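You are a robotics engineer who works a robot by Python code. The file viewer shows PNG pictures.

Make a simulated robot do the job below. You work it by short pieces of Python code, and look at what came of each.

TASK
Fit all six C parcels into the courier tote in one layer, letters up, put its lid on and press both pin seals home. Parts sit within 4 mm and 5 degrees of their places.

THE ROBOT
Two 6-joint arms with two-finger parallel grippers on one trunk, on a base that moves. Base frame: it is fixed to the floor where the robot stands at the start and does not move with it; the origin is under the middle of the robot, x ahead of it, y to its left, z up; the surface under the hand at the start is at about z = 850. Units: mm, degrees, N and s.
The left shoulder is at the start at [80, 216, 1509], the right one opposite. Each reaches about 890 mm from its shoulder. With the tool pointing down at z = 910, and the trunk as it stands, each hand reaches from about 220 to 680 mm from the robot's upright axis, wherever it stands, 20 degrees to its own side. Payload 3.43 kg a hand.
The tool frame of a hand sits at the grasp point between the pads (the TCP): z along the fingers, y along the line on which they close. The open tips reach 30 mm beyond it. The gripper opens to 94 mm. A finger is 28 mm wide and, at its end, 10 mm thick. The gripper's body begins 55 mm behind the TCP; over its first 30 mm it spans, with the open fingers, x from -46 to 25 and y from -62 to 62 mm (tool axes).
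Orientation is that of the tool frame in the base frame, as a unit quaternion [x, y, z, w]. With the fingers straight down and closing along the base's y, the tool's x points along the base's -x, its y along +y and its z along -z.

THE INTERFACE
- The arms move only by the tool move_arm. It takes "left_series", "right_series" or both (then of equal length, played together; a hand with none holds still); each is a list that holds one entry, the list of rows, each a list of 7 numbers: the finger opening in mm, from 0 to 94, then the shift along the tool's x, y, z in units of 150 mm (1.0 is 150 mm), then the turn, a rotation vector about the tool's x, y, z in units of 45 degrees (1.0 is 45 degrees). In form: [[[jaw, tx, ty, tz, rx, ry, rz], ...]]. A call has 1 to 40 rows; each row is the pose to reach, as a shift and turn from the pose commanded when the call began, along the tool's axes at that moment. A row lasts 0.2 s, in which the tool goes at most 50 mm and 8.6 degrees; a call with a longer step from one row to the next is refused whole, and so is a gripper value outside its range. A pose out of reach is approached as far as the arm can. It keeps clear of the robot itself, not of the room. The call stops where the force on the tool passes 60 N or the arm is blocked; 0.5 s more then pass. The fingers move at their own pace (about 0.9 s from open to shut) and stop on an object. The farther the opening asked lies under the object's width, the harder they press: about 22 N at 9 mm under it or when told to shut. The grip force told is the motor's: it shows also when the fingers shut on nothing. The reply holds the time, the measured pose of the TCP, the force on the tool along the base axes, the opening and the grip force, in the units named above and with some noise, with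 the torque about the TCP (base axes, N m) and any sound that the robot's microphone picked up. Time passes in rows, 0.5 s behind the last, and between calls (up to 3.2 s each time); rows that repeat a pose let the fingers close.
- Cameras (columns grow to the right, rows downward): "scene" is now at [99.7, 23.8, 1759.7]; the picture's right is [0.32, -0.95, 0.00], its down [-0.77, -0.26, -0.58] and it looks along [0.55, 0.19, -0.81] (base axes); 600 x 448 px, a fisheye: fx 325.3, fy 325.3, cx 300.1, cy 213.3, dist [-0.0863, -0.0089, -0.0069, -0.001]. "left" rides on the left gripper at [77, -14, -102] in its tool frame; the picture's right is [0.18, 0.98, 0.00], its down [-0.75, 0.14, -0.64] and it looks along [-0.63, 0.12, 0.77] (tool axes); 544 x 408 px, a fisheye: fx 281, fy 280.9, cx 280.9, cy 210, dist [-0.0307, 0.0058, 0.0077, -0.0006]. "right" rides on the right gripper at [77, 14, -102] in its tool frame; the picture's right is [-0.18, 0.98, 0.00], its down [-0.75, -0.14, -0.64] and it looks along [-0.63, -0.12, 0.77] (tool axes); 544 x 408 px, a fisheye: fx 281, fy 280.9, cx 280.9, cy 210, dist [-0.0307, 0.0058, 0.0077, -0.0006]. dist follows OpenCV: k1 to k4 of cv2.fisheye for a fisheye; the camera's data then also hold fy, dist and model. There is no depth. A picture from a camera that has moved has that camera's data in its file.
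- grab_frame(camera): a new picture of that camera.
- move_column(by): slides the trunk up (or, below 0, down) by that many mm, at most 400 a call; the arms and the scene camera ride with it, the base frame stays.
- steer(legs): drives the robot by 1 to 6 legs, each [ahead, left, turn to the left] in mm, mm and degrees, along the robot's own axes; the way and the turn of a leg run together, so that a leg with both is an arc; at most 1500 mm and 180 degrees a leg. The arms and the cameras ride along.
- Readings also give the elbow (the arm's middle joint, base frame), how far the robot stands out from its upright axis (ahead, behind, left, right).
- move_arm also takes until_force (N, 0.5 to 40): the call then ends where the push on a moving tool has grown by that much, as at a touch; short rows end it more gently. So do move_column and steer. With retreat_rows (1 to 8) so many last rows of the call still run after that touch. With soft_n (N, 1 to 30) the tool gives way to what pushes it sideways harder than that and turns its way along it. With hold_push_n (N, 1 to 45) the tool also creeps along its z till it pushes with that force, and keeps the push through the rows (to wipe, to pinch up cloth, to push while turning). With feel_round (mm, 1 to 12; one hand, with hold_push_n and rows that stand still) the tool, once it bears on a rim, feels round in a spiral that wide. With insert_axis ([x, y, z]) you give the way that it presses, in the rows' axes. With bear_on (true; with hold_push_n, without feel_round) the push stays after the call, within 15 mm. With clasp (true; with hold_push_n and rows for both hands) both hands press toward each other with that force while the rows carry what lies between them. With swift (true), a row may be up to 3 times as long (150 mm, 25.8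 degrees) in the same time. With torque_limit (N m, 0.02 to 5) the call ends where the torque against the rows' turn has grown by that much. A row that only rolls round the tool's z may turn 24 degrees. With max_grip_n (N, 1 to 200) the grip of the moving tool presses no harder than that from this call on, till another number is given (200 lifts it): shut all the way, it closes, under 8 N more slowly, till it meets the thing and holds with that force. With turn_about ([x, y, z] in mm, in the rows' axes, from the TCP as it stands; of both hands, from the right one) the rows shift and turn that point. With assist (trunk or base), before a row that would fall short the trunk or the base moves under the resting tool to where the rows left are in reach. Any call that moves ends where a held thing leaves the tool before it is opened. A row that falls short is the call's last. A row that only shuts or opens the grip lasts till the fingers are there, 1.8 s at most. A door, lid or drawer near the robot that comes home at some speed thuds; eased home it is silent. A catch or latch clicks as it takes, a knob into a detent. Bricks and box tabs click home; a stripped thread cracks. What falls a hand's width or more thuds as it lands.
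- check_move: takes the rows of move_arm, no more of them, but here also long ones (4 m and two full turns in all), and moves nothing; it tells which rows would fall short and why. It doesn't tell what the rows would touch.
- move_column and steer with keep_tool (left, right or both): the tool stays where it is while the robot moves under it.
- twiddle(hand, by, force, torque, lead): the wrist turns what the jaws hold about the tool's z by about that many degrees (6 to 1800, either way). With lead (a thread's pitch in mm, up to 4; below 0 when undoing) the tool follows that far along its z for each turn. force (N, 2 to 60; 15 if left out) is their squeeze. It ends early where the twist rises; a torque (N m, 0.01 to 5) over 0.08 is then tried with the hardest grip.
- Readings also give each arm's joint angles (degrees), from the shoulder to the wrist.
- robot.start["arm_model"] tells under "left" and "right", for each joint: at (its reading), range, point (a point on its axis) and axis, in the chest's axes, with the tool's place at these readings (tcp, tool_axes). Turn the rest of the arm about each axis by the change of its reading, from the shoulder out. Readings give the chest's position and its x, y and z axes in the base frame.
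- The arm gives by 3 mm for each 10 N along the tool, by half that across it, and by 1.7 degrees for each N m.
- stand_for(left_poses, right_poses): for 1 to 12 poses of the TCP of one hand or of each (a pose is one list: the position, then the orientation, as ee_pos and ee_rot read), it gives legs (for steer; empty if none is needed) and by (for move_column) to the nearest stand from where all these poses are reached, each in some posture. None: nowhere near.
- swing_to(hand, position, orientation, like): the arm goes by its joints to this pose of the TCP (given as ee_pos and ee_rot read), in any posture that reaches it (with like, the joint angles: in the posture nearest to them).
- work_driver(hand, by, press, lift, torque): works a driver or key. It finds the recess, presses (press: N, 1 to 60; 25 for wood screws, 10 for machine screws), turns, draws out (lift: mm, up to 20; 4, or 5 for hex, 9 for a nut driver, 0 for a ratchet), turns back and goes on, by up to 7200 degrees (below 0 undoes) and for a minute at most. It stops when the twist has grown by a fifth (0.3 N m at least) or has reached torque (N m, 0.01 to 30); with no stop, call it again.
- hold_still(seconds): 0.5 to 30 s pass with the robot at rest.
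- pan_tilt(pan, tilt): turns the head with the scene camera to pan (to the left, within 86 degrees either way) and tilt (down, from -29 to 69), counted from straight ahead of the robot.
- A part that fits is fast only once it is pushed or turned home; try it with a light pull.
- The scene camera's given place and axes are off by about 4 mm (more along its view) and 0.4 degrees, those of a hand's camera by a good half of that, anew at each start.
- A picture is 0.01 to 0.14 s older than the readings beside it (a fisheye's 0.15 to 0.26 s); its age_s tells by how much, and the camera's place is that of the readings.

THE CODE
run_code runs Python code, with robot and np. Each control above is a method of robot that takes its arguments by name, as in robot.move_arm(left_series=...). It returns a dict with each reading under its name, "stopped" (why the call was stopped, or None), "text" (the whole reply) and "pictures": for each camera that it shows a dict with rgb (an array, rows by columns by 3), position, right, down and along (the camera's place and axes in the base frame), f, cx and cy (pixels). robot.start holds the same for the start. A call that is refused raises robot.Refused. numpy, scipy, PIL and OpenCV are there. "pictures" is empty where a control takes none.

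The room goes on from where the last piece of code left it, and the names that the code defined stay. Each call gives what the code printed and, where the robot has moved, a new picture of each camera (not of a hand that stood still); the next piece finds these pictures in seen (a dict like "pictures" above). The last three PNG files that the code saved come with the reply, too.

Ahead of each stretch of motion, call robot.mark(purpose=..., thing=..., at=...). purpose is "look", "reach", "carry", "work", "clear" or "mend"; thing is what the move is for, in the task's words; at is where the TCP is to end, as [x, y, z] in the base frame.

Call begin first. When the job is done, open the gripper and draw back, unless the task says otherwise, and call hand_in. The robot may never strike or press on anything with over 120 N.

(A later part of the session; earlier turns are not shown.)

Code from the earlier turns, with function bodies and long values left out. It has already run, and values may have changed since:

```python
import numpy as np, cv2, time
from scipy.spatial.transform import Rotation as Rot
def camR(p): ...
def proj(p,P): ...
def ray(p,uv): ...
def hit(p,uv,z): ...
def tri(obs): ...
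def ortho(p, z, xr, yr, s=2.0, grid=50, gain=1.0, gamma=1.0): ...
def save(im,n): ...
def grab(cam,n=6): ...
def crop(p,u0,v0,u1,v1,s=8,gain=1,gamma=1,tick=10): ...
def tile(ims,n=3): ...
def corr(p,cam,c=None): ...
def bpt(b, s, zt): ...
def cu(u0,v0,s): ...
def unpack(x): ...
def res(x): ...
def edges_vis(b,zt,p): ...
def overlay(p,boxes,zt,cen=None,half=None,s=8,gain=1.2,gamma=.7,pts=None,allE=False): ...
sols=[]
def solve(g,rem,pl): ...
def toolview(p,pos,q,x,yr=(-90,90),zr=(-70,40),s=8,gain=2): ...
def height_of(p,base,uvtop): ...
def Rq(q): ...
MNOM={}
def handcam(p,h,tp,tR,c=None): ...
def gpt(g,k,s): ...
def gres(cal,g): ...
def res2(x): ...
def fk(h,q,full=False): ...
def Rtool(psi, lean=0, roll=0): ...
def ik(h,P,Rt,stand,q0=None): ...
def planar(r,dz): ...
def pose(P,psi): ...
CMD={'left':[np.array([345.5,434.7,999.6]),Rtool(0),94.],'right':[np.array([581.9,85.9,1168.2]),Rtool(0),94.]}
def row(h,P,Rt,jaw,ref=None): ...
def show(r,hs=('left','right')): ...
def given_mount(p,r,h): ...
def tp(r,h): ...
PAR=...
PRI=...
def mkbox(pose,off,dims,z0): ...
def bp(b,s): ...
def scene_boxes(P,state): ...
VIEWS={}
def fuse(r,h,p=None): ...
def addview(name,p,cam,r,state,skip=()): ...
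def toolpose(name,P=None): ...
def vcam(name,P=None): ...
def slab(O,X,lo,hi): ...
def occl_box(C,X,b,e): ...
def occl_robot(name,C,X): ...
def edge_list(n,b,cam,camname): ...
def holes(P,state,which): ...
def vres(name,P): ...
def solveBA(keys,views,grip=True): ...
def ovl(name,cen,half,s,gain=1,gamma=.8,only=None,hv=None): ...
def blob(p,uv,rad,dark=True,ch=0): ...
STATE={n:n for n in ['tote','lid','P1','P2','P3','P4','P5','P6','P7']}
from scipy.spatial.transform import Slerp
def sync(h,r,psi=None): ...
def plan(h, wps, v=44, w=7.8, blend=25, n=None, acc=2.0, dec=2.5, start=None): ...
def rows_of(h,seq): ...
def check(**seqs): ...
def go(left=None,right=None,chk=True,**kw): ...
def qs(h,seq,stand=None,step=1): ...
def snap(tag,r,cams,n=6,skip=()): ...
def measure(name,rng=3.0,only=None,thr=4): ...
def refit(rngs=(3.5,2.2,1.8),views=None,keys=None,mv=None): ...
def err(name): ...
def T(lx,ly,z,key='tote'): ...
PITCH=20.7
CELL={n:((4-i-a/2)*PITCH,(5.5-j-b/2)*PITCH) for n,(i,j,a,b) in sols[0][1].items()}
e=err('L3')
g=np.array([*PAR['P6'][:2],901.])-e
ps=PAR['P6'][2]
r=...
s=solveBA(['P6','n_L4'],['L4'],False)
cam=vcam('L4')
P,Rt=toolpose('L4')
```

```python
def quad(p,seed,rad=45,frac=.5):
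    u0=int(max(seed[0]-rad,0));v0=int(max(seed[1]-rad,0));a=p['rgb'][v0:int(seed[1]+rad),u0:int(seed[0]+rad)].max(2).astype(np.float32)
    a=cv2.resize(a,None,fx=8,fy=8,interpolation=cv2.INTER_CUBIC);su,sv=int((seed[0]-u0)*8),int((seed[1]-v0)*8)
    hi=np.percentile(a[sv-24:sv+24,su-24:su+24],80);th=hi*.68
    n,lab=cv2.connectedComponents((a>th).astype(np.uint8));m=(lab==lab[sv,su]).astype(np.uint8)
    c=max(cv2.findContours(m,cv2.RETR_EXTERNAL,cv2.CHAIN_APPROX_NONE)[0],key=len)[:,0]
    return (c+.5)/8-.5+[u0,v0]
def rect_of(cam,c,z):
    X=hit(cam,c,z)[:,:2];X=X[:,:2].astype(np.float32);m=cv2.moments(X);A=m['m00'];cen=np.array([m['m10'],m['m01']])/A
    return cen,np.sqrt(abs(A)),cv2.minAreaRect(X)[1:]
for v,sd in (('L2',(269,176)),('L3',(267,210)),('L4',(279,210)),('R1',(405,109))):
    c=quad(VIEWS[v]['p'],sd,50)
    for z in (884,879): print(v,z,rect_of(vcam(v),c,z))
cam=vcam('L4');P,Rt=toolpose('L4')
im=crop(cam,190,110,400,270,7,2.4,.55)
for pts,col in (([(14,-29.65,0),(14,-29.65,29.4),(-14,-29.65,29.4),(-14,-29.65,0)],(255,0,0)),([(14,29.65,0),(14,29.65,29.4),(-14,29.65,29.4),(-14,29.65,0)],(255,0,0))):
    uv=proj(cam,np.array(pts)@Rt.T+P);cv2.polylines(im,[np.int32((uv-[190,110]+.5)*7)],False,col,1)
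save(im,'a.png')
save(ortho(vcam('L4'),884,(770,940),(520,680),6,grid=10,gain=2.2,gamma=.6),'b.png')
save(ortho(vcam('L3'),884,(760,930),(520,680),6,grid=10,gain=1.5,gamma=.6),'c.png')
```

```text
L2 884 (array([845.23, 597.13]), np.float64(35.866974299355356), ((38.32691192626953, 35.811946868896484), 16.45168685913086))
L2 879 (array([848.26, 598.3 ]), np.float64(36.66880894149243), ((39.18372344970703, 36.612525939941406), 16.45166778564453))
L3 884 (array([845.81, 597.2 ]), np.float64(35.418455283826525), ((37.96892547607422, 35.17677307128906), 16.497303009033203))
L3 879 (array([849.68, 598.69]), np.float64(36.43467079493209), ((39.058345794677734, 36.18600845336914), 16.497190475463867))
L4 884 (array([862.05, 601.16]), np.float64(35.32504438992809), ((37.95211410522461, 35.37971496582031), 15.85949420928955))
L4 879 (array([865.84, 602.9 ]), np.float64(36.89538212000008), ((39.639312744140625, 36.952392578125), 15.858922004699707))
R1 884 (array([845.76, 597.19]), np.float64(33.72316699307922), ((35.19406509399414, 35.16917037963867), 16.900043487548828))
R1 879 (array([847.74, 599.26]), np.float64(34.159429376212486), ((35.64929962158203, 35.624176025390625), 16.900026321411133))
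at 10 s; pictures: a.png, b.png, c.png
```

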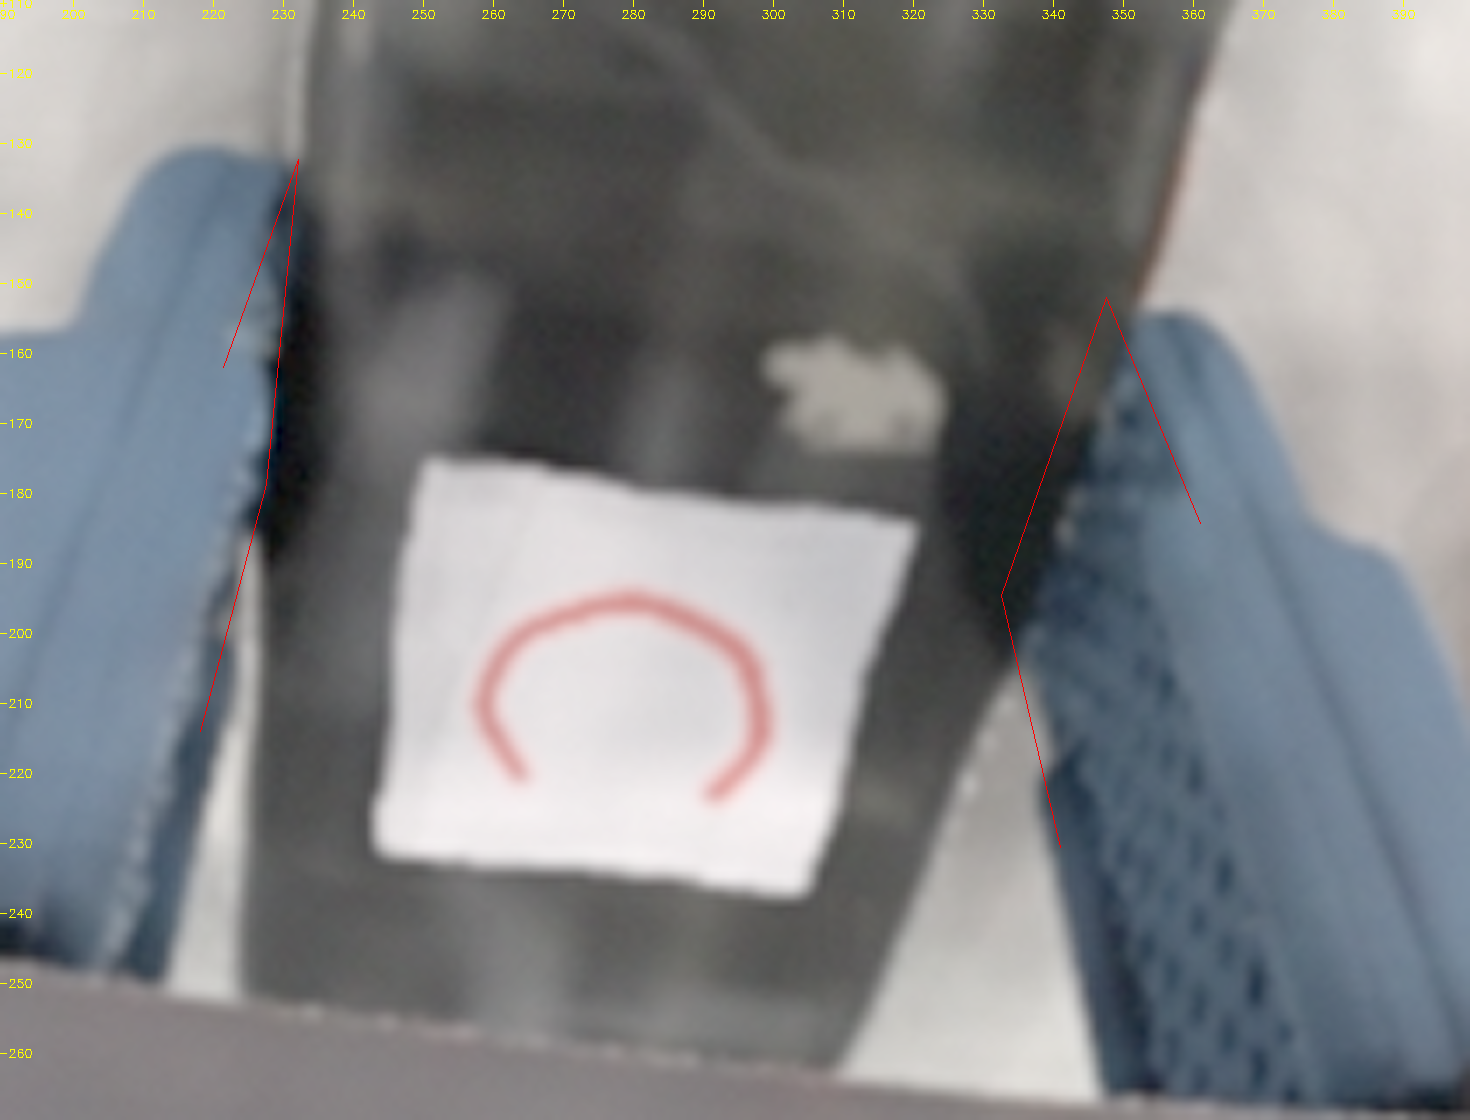

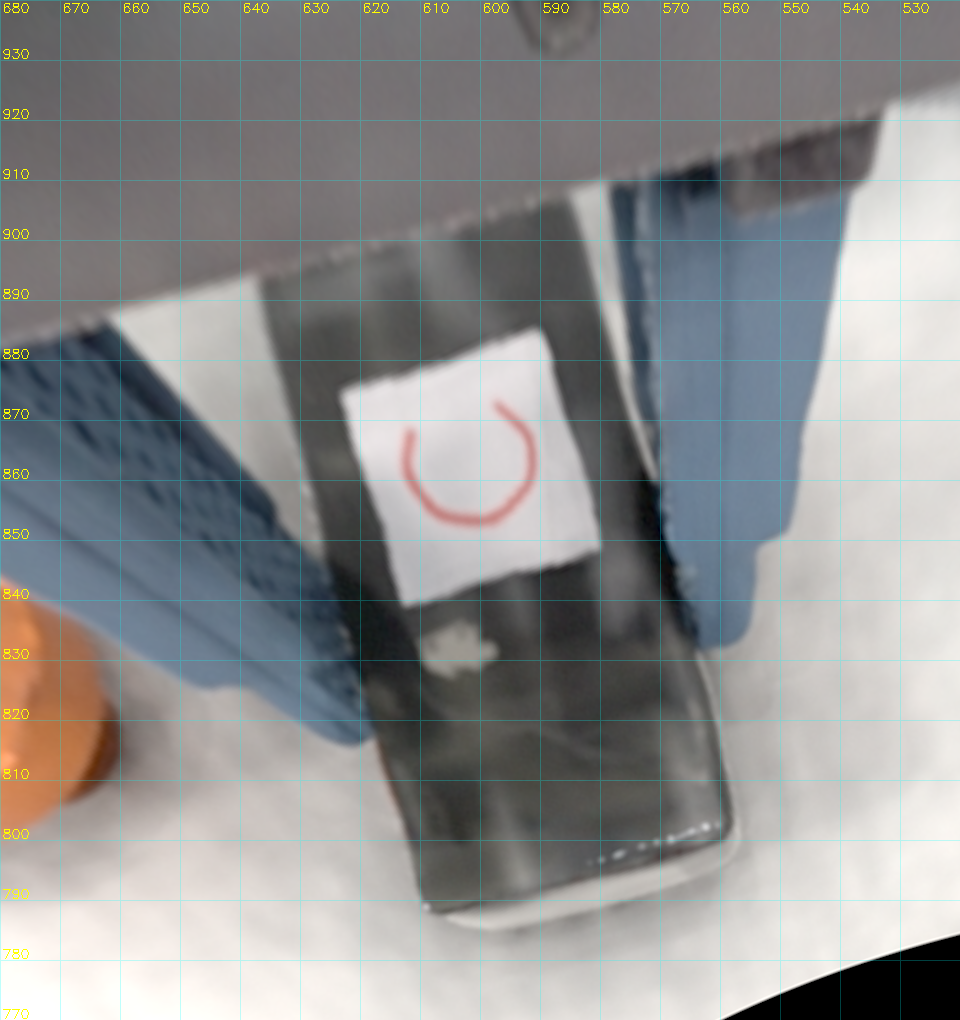

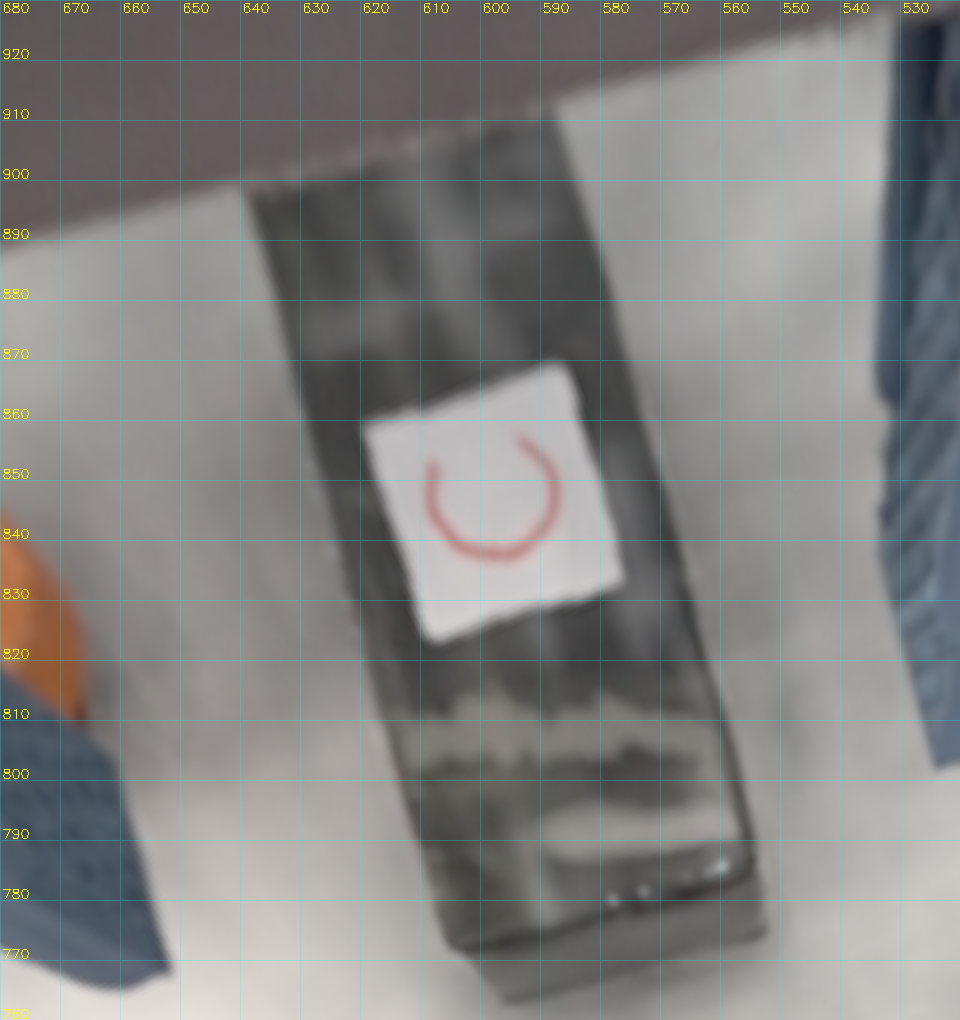

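```python
del VIEWS['S4'];PAR.pop('n_S4');L4v=VIEWS.pop('L4');PAR.pop('n_L4')
STATE.pop('P6')
g=CMD['left'][0].copy();ps=15
hv=T(CELL['P6'][0]-13,CELL['P6'][1]-19.5,966)
s=plan('left',[(g+[-8,-2,42],ps,44,30),((720,550,985),45,44,80),(hv,90.4,44)],v=40)
qs('left',s)
robot.mark(purpose='carry',thing='C parcel (long, red letter)',at=hv.tolist())
r=go(left=s)
snap('5',r,['left','scene'])
a=L4v['p']['rgb'];b=VIEWS['L5']['p']['rgb']
print(quad(L4v['p'],(279,210),50).mean(0),quad(VIEWS['L5']['p'],(279,210),50).mean(0))
save(ovl('L5',(272,150),272,3,hv=150,gain=1.3,gamma=.7),'a.png')
```

```text
left q min [ -10.   -9.   37.    0. -111.   10.    0.] max [  5.  42. 119.   0. -79. 100.   0.]
check: every row is in reach {'left': 13}
t 12.4 stopped: None base [190.8, 328.2, 0.5] chest [188.9, 330.7, 1459.1]
  left [558.9, 497.7, 969.2] psi 90.49 z-axis [ 0.01  0.   -1.  ] F [-0.4, -0.9, -1.7] T [-0.04, -0.01, 0.01] gap 59.1 22.0 q [-9.9, -8.6, 0.0, 119.4, -0.1, -110.6, 100.0]
  extra {"left joints allow a turn about the tool's z of": [270.0, -70.0]}
  cmd left [558.51 499.02 966.  ] err [ 0.39 -1.32  3.2 ]
  text: ["left joints allow a turn about the tool's z of: [270.0, -70.0]"]
[279.07 206.32] [279.09 212.03]
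at 12 s; pictures: scene, left, a.png
```

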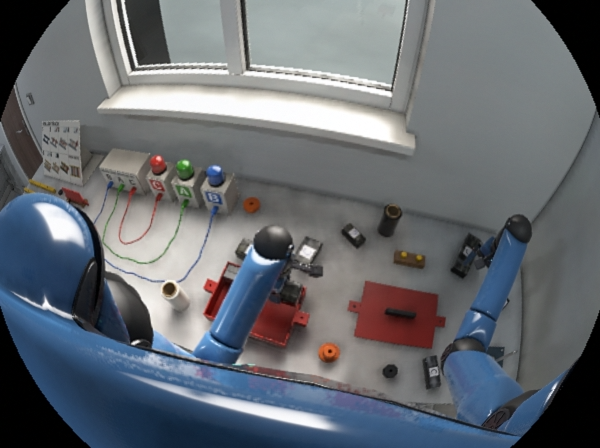

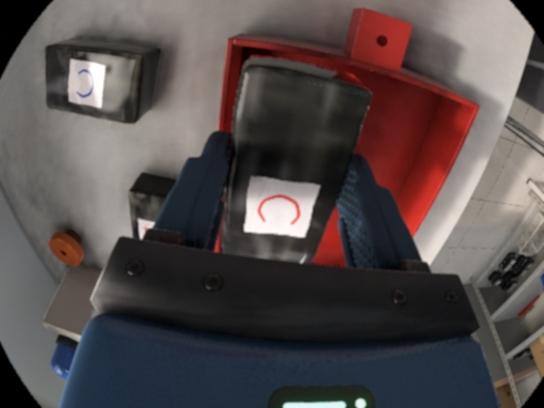

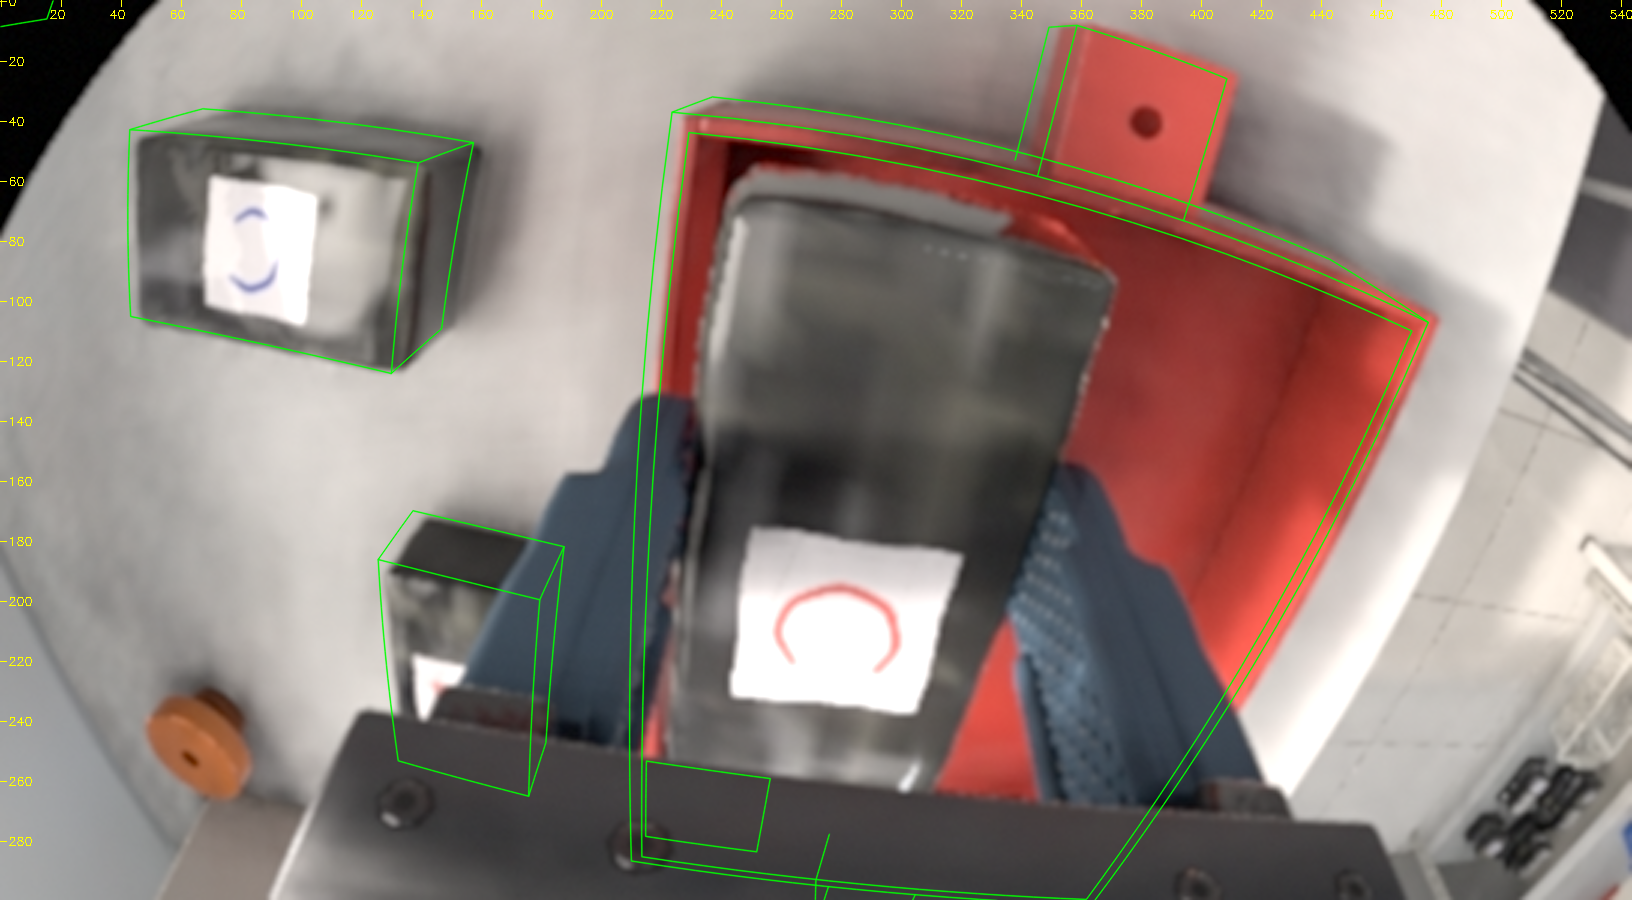

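```python
v=VIEWS['L5'];print('read',r['left_ee_pos'],r['left_ee_rot'],'pic',r['pictures']['left']['position'],'grab',v['p']['position'],'seen',seen['left']['position'])
def pic_tool(p,h):
    R2=camR(p).T@MNOM[h][1];return p['position']-R2@MNOM[h][0],R2
for p in (r['pictures']['left'],v['p'],seen['left']):
    P,Rt=pic_tool(p,'left');print(P,np.degrees(Rot.from_matrix(Rt@CMD['left'][1].T).as_rotvec()))
def fkw(r,h):
    P,Rt=fk(h,r[h+'_joint angles']);A=np.array(r['chest axes']);return np.array(r['chest position'])+P@A,A.T@Rt
P,Rt=fkw(r,'left');print('fk',P,np.degrees(Rot.from_matrix(Rt@CMD['left'][1].T).as_rotvec()))
v['held']=[((-90,-29,15),(50,29,51))]
v['pts']=[('tR',blob(v['p'],(381.5,40.3),9))]
PRI['n_L5']=(np.zeros(6),[1.5,1.5,1.5,.2,.2,.2])
solveBA(['n_L5'],['L5'],False);print(PAR['n_L5'])
for rng in (4,2.5): measure('L5',rng);solveBA(['n_L5'],['L5'],False)
print(PAR['n_L5'],toolpose('L5')[0])
refit((2.2,1.8))
for k in ['left','right','zt','g','tote','toteD','blk','hole','P5','P5D','n_L5','n_L3','n_L1','n_L0']: print(k,PAR[k])
print(toolpose('L5')[0],CMD['left'][0])
save(ovl('L5',(272,150),272,3,hv=150,gain=1.3,gamma=.7),'a.png')
```

```text
Traceback (most recent call last):
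  File "code25", line 2, in <module>
    v=VIEWS['L5'];print('read',r['left_ee_pos'],r['left_ee_rot'],'pic',r['pictures']['left']['position'],'grab',v['p']['position'],'seen',seen['left']['position'])
                                                                       ~~~~~~~~~~~~~^^^^^^^^
KeyError: 'left'
at 12 s; pictures: none, as the robot has not moved
```

```python
v=VIEWS['L5'];print('read',r['left_ee_pos'],r['left_ee_rot'],'grab',v['p']['position'])
def pic_tool(p,h):
    R2=camR(p).T@MNOM[h][1];return p['position']-R2@MNOM[h][0],R2
for p in (v['p'],robot.grab_frame(camera='left')['pictures']['left']):
    P,Rt=pic_tool(p,'left');print(P,np.degrees(Rot.from_matrix(Rt@CMD['left'][1].T).as_rotvec()))
def fkw(r,h):
    P,Rt=fk(h,r[h+'_joint angles']);A=np.array(r['chest axes']);return np.array(r['chest position'])+P@A,A.T@Rt
P,Rt=fkw(r,'left');print('fk',P,np.degrees(Rot.from_matrix(Rt@CMD['left'][1].T).as_rotvec()))
v['held']=[((-90,-29,15),(50,29,51))]
v['pts']=[('tR',blob(v['p'],(381.5,40.3),9))]
PRI['n_L5']=(np.zeros(6),[1.5,1.5,1.5,.2,.2,.2])
solveBA(['n_L5'],['L5'],False);print(PAR['n_L5'])
for rng in (4,2.5): measure('L5',rng);solveBA(['n_L5'],['L5'],False)
print(PAR['n_L5'],toolpose('L5')[0])
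refit((2.2,1.8))
for k in ['left','right','zt','g','tote','toteD','blk','hole','P5','P5D','n_L5','n_L3','n_L1','n_L0']: print(k,PAR[k])
print(toolpose('L5')[0],CMD['left'][0])
save(ovl('L5',(272,150),272,3,hv=150,gain=1.3,gamma=.7),'a.png')
```

```text
read [558.9, 497.7, 969.2] [0.71, -0.704, 0.002, -0.002] grab [ 574.7  423.1 1071.1]
[560.79 500.3  969.24] [ 0.15 -0.23 -0.16]
[560.79 500.3  969.24] [ 0.15 -0.23 -0.16]
fk [556.7  497.87 968.7 ] [ 0.07 -0.22  0.01]
[ 1.74  0.94 -0.42  0.03 -0.03  0.02]
[ 2.58  0.68 -0.39 -0.13 -0.29 -0.73] [562.42 499.68 968.83]
cost 276.4 2280
left [-3.   -0.56  6.15  0.05 -0.15  0.22]
right [ 2.07 -2.39 -2.9   0.04 -0.07  0.01]
zt [850.48]
g [ 14.06 -13.02  47.51  29.45  24.53  39.25  21.55 -63.72  23.82  46.91 -55.1  -73.76]
tote [519.2  559.52   0.45]
toteD [172.56 235.27  51.45   3.61  31.98  32.85  22.38]
blk [40.06 41.83 42.42  0.    0.05]
hole [134.08]
P5 [720.06 478.69  -8.51]
P5D [95.25 55.9  32.72]
n_L5 [ 2.76  0.51 -0.26  0.01 -0.12 -0.69]
n_L3 [-0.16  0.24 -0.02  0.03 -0.01 -0.05]
n_L1 [-1.06  0.   -0.01  0.05  0.07  0.02]
n_L0 [ 0.19  0.37  0.13 -0.02 -0.01  0.1 ]
[562.61 499.51 968.97] [558.51 499.02 966.  ]
at 12 s; pictures: a.png
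```

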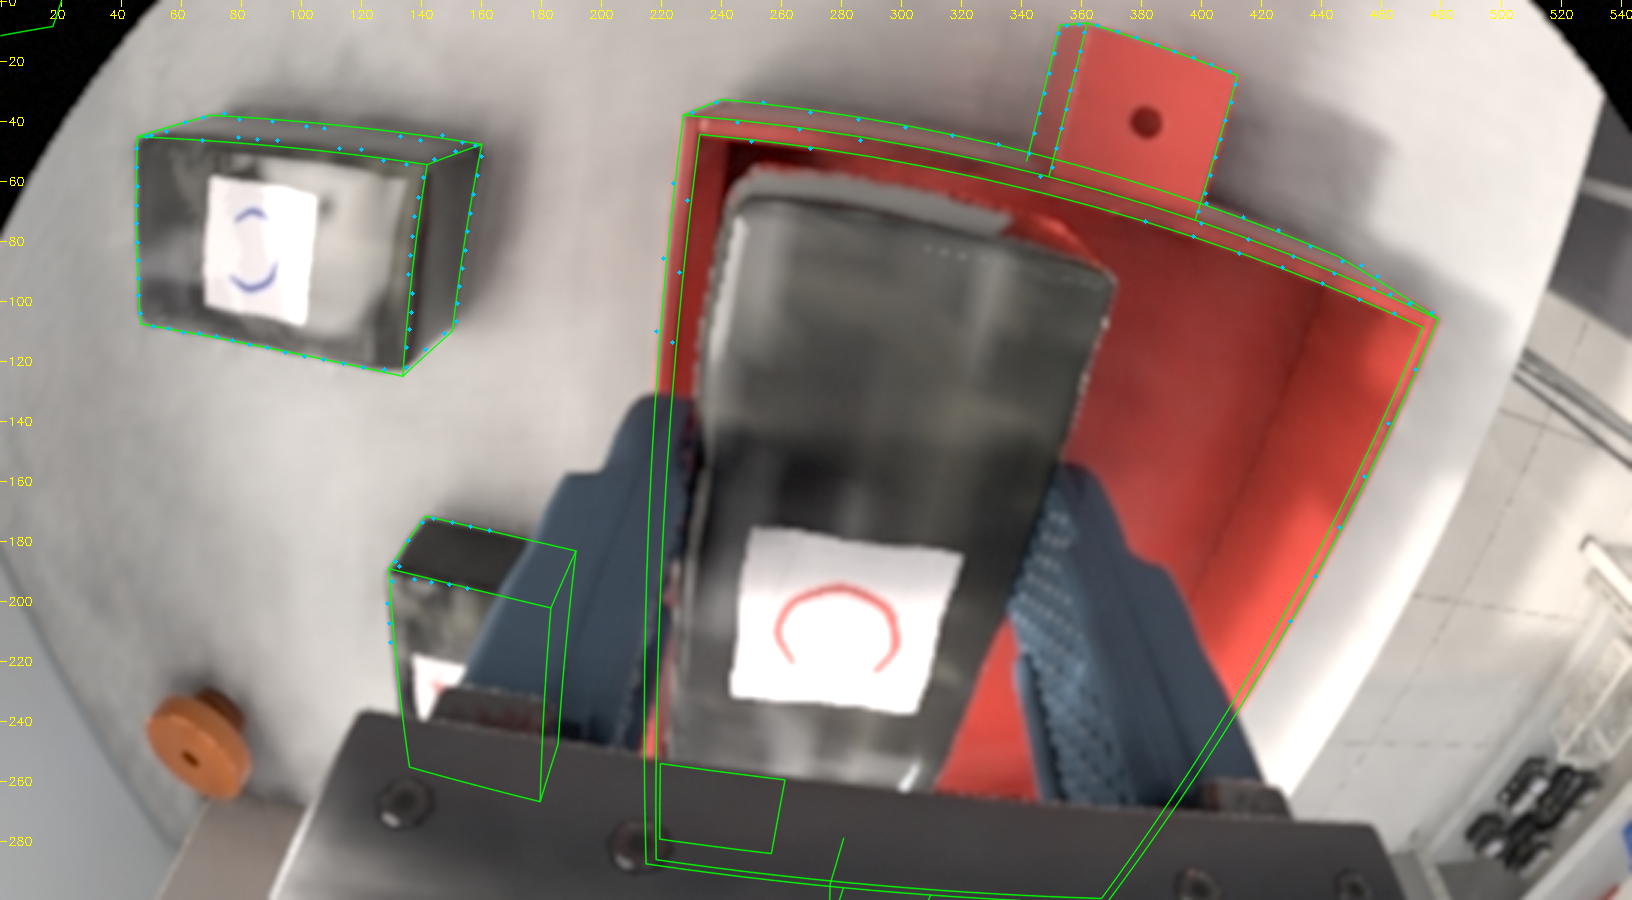

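```python
def psi_of(Rt): return np.degrees(np.arctan2(-Rt[1,0],-Rt[0,0]))
def errs(name):
    h=VIEWS[name]['cam'];P,Rt=toolpose(name);return P-CMD[h][0],psi_of(Rt)-psi_of(CMD[h][1])
def Tl(P,key='tote'):
    t=PAR[key];a=np.radians(t[2]);d=np.array(P)[...,:2]-t[:2];return np.stack([np.cos(a)*d[...,0]+np.sin(a)*d[...,1],-np.sin(a)*d[...,0]+np.cos(a)*d[...,1]],-1)
cam=vcam('L5')
for uv in ((433,118),(415,168),(400,210)):
    print([ (z,Tl(hit(cam,uv,z)).round(1)) for z in (852,855,858)])
e,ey=errs('L5');print(e,ey)
ps=90+PAR['tote'][2]-ey
tgt=T(CELL['P6'][0]-13,CELL['P6'][1]-19.5,903.3)-e
def descend(h,tgt,ps,jaw,side=12,over=1.5,step=5):
    p0=CMD[h][0];R0_=CMD[h][1];R1_=Rtool(ps) if np.isscalar(ps) else ps;sl=Slerp([0,1],Rot.from_matrix([R0_,R1_]));zs=[];z=p0[2]
    while z>tgt[2]-over+.01:
        left=z-(tgt[2]-over);z-=min(left,step if left>11 else 3 if left>5 else 2);zs.append(z)
    o=[]
    for z in zs:
        f=min(1,(p0[2]-z)/side);o.append((np.r_[p0[:2]+(tgt[:2]-p0[:2])*f,z],sl(f).as_matrix(),jaw))
    return o
s=descend('left',tgt,ps,44)
robot.mark(purpose='carry',thing='C parcel (long, red letter)',at=tgt.tolist())
r=go(left=s,until_force=5)
snap('6',r,['left'])
save(ovl('L6',(272,150),272,3,hv=150,gain=1.5,gamma=.7),'a.png')
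```

```text
[(852, array([-85.1, -84.8])), (855, array([-83.1, -85.5])), (858, array([-81.1, -86.2]))]
[(852, array([-88.7, -31.7])), (855, array([-86.6, -33.1])), (858, array([-84.5, -34.6]))]
[(852, array([-95.1,  20.2])), (855, array([-92.9,  18.1])), (858, array([-90.8,  15.9]))]
[4.09 0.49 2.97] -0.7295284103764601
check: every row is in reach {'left': 16}
t 13.9 stopped: stopped in row 5 (left hand): the force on the tool changed by as much as was asked; the commanded pose now lies on the row's line, as far along as the tool got base [190.8, 328.2, 0.5] chest [189.3, 330.0, 1459.6]
  left [554.1, 498.6, 950.6] psi 91.30 z-axis [ 0. -0. -1.] F [-0.5, 0.2, -2.6] T [0.0, 0.01, 0.01] gap 59.1 22.3 q [-9.9, -9.9, 0.0, 117.4, 0.0, -107.4, 101.0]
  extra {"left joints allow a turn about the tool's z of": [270.0, -70.0], 'stopped in row 5 (left hand)': "the force on the tool changed by as much as was asked; the commanded pose now lies on the row's line, as far along as the tool got"}
  cmd left [554.1 498.6 950.6] err [0. 0. 0.]
  text: ["left joints allow a turn about the tool's z of: [270.0, -70.0]", "stopped in row 5 (left hand): the force on the tool changed by as much as was asked; the commanded pose now lies on the row's line, as far along as the tool got"]
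at 14 s; pictures: scene, left, a.png
```

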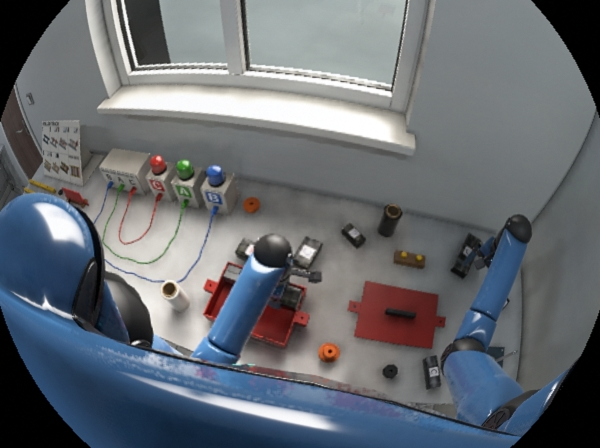

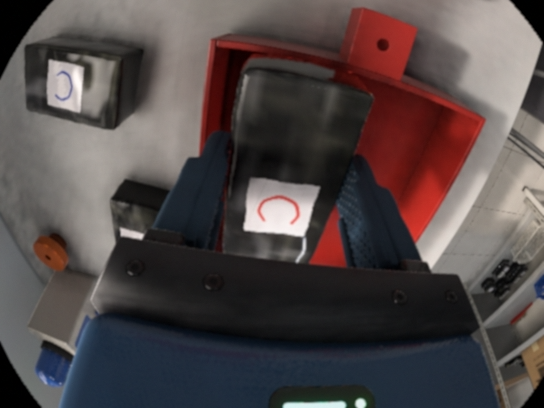

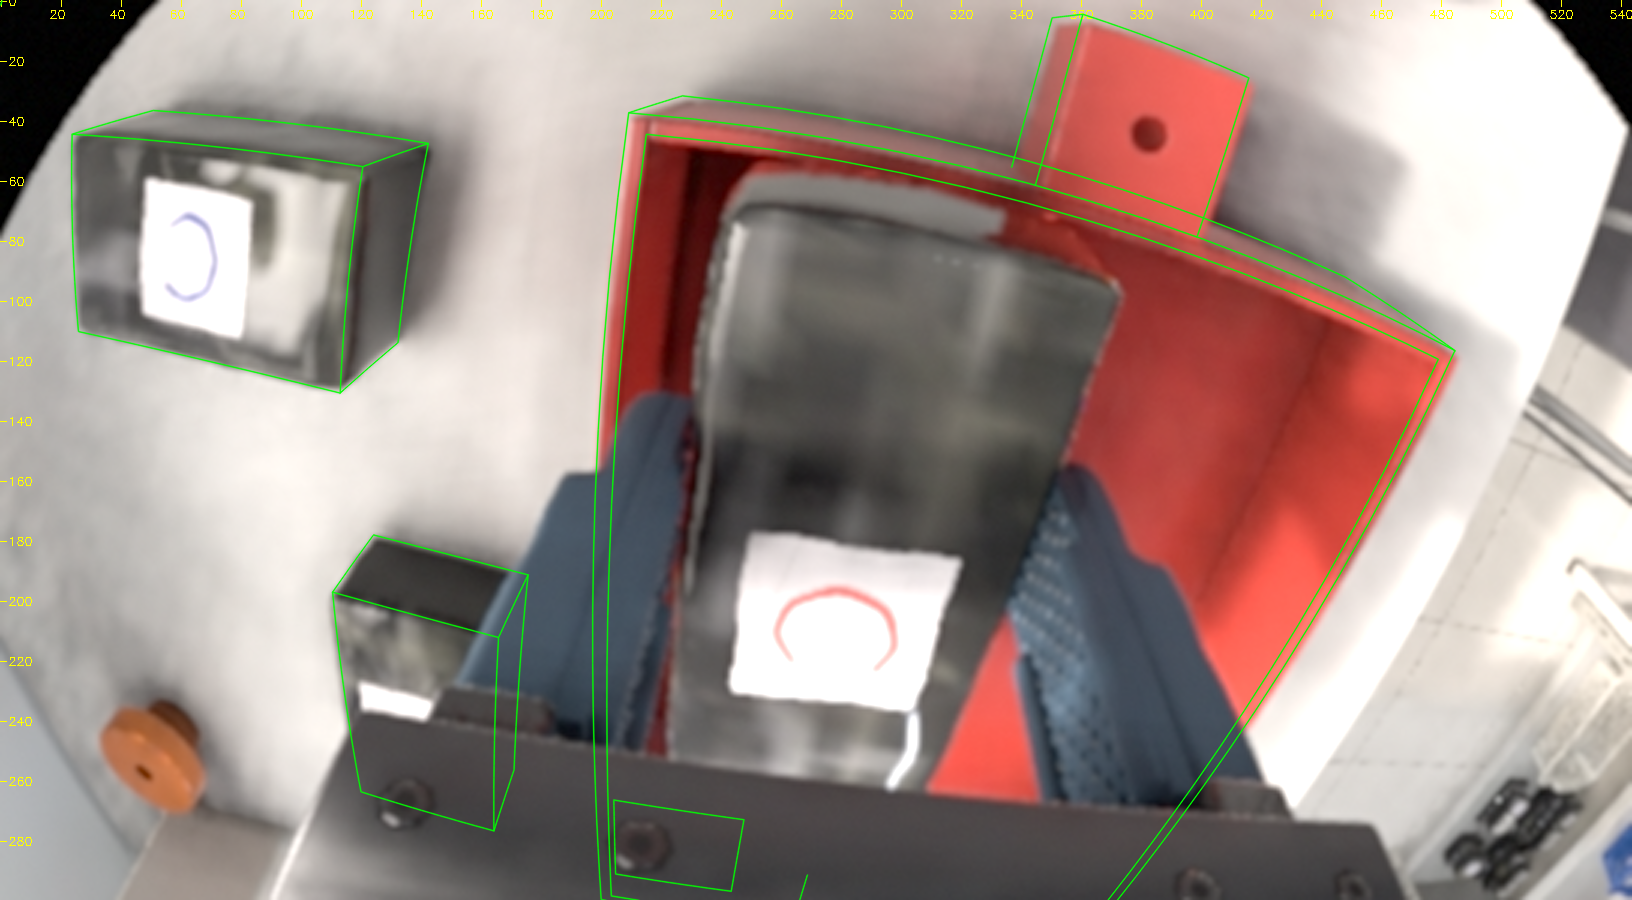

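```python
v=VIEWS['L6'];v['held']=[((-90,-29,15),(52,29,51))];v['pts']=[('tR',blob(v['p'],(382.5,44.5),10))]
def locate(name,keys=(),rngs=(4,2.5,1.8),only=None):
    PRI['n_'+name]=(np.zeros(6),[2.5,2.5,1.5,.2,.2,.6])
    if VIEWS[name]['pts']: solveBA(['n_'+name],[name],False)
    for rng in rngs: measure(name,rng,only);s=solveBA(['n_'+name]+list(keys),[name],False)
    P,Rt=toolpose(name);print(name,'n',PAR['n_'+name],'tool',P,'local',Tl(P),'psi %.2f'%psi_of(Rt),'cost %.1f/%d'%(s.cost,len(s.fun)))
locate('L6')
cam=vcam('L6');P,Rt=toolpose('L6')
for z in (900,903): print(z,Tl(hit(cam,[(255,57),(290,59),(325,68)],z)))
print('top',Tl(hit(cam,[(255,67),(290,71),(325,80)],P[2]-15.3)))
save(crop(v['p'],205,25,395,125,9,1.6,.6),'a.png')
save(ortho(cam,902,(470,620),(425,525),10,grid=10,gain=1.6,gamma=.6),'b.png')
print(T(40,-114,902),T(40,-117.6,902))
```

```text
L6 n [ 0.28 -0.99 -0.48  0.05 -0.17  0.24] tool [555.23 498.68 950.77] local [ 35.55 -61.12] psi 91.49 cost 42.7/182
900 [[  61.92 -110.39]
 [  44.14 -112.67]
 [  25.39 -112.06]]
903 [[  61.73 -110.87]
 [  44.32 -113.09]
 [  25.94 -112.5 ]]
top [[  59.   -111.86]
 [  45.16 -112.79]
 [  30.68 -112.29]]
[560.09 445.84 902.  ] [560.12 442.24 902.  ]
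at 14 s; pictures: a.png, b.png
```

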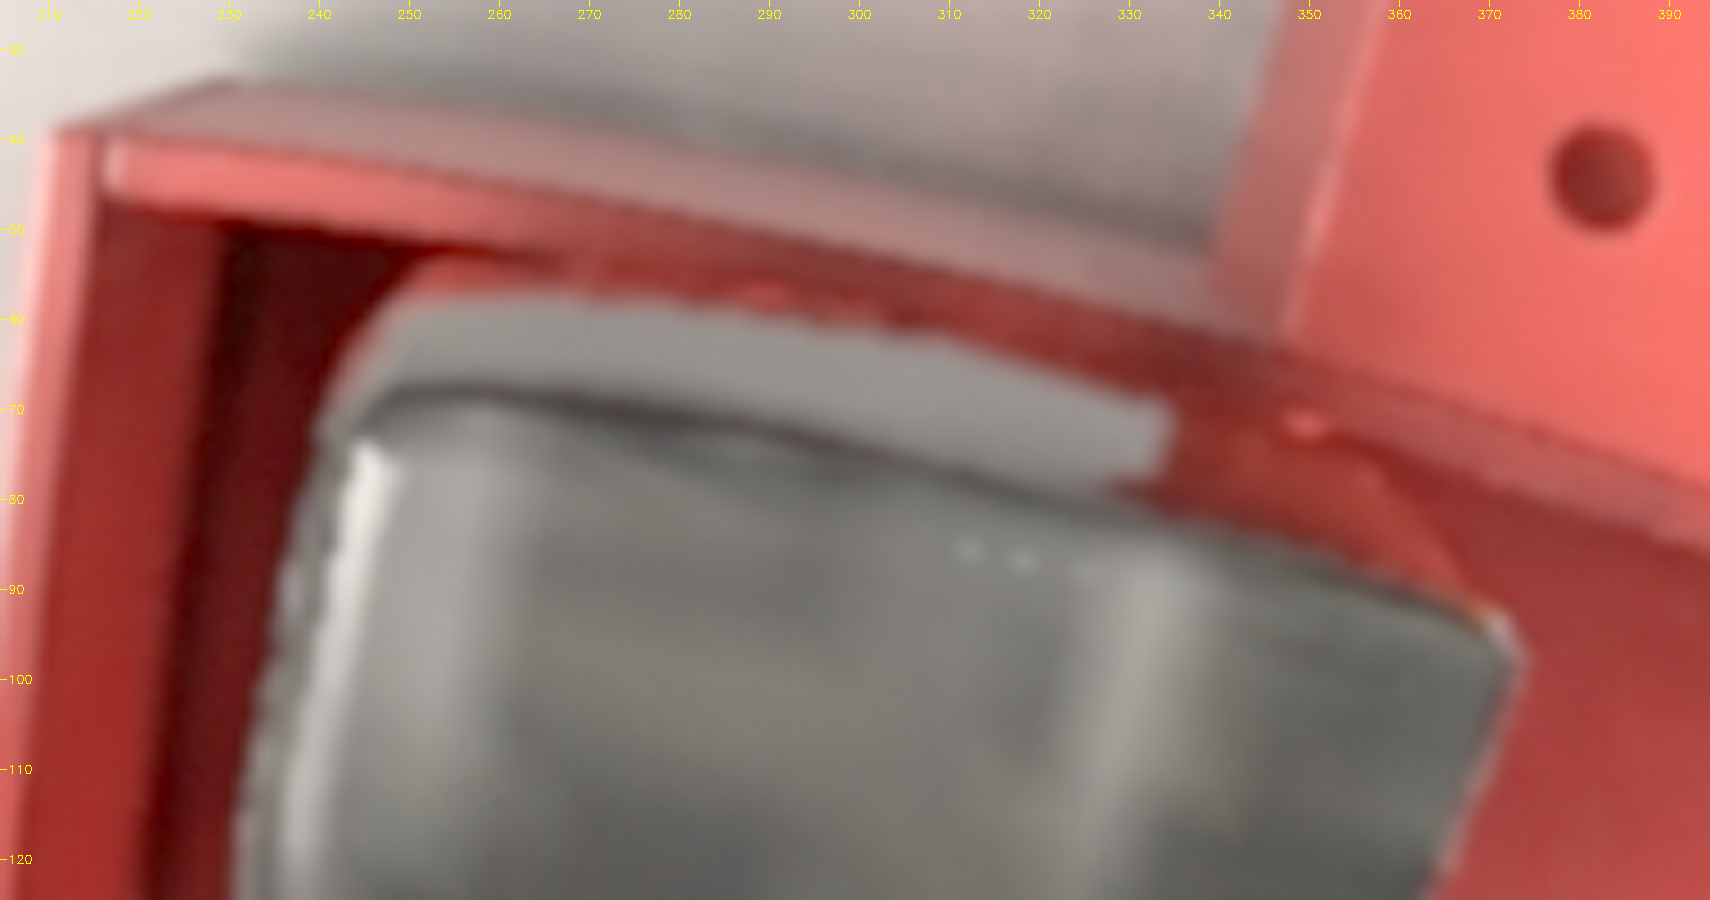

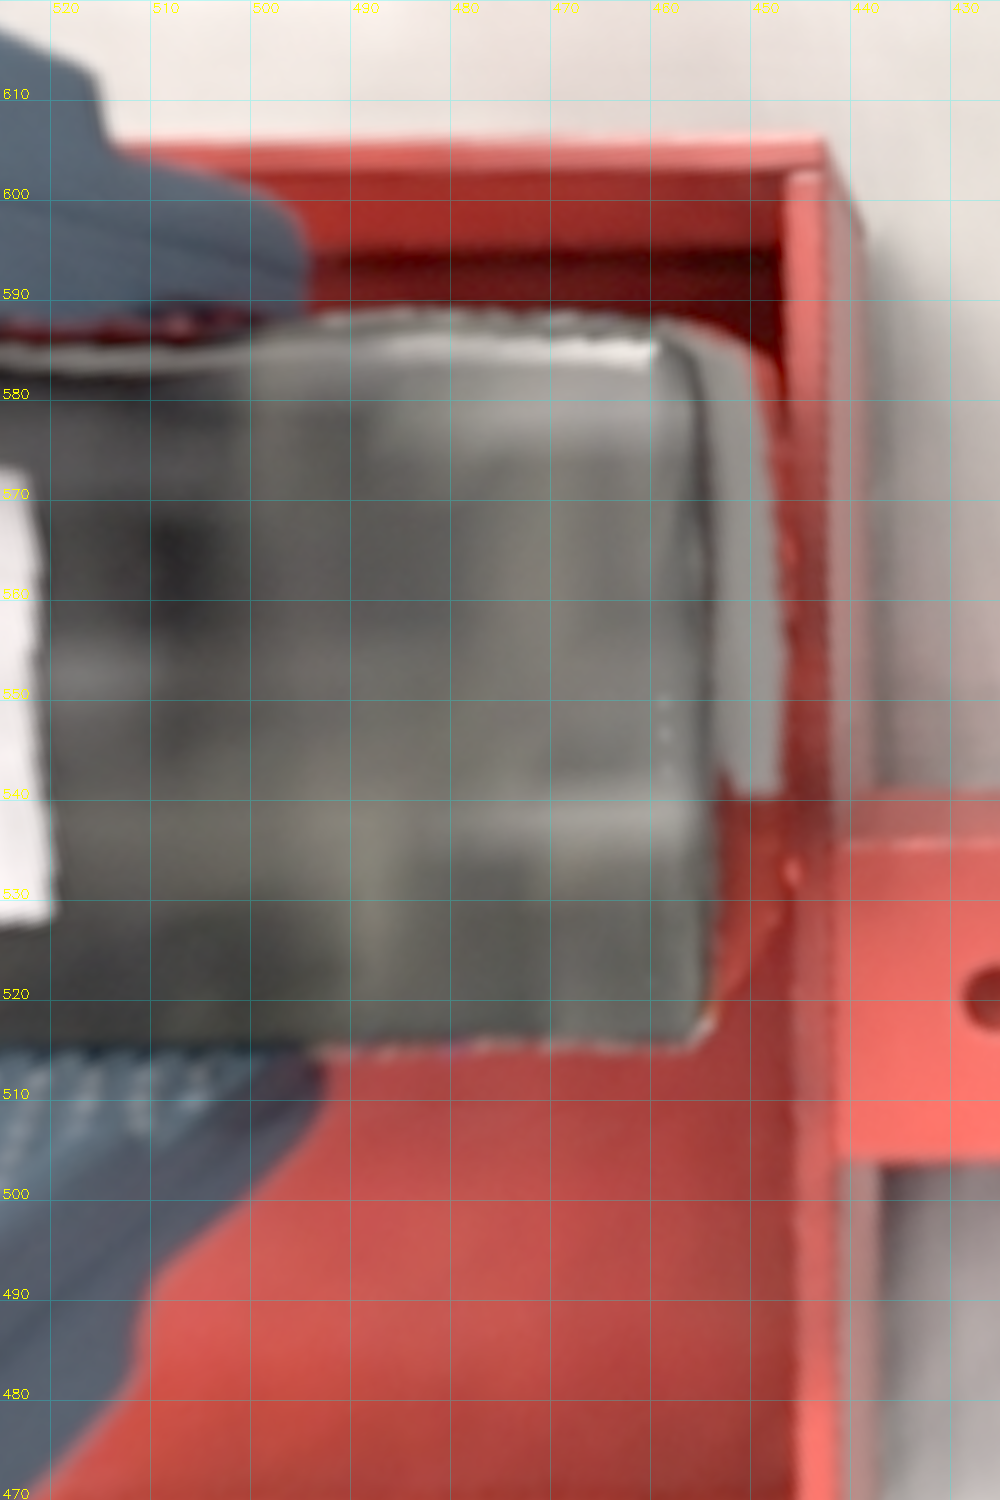

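```python
CMD['left']=[np.array([554.4,498.5,950.5]),Rtool(91.18),44]
p0=CMD['left'][0];ps=90.3
pts=[(0.2,2.5,1,90.8),(.4,4.2,-1,ps)]+[(.4,4.2,-z,ps) for z in (6,11,16,21,26,31)]+[(.4,3.4,-35.5,ps),(.4,2.3,-39.5,ps),(.4,1.4,-43,ps),(.4,1.1,-45.5,ps),(.4,1.1,-47.2,ps),(.4,1.1,-48.4,ps)]
s=[(p0+q[:3],Rtool(q[3]),44) for q in pts]
robot.mark(purpose='carry',thing='C parcel (long, red letter)',at=s[-1][0].tolist())
r=go(left=s,until_force=4)
snap('7',r,['left'])
v=VIEWS['L7'];v['held']=[((-90,-30,15),(54,30,51))]
locate('L7')
save(ovl('L7',(272,150),272,3,hv=150,gain=1.5,gamma=.7),'a.png')
```

```text
check: every row is in reach {'left': 14}
t 17.3 stopped: stopped in row 14 (left hand): the force on the tool changed by as much as was asked; the commanded pose now lies on the row's line, as far along as the tool got base [190.9, 328.2, 0.5] chest [191.0, 330.3, 1459.4]
  left [555.7, 497.3, 905.8] psi 90.32 z-axis [ 0.  0. -1.] F [-1.2, 0.0, -2.3] T [-0.02, 0.02, 0.02] gap 59.1 21.7 q [-10.0, -10.5, 0.0, 109.8, -0.1, -99.2, 100.1]
  extra {"left joints allow a turn about the tool's z of": [270.0, -70.0], 'stopped in row 14 (left hand)': "the force on the tool changed by as much as was asked; the commanded pose now lies on the row's line, as far along as the tool got"}
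  cmd left [555.7 497.3 905.8] err [0. 0. 0.]
  text: ["left joints allow a turn about the tool's z of: [270.0, -70.0]", "stopped in row 14 (left hand): the force on the tool changed by as much as was asked; the commanded pose now lies on the row's line, as far along as the tool got"]
L7 n [-0.07  0.59 -0.61  0.26 -0.01  0.11] tool [556.27 498.89 905.15] local [ 36.59 -60.92] psi 90.43 cost 35.6/178
at 17 s; pictures: scene, left, a.png
```

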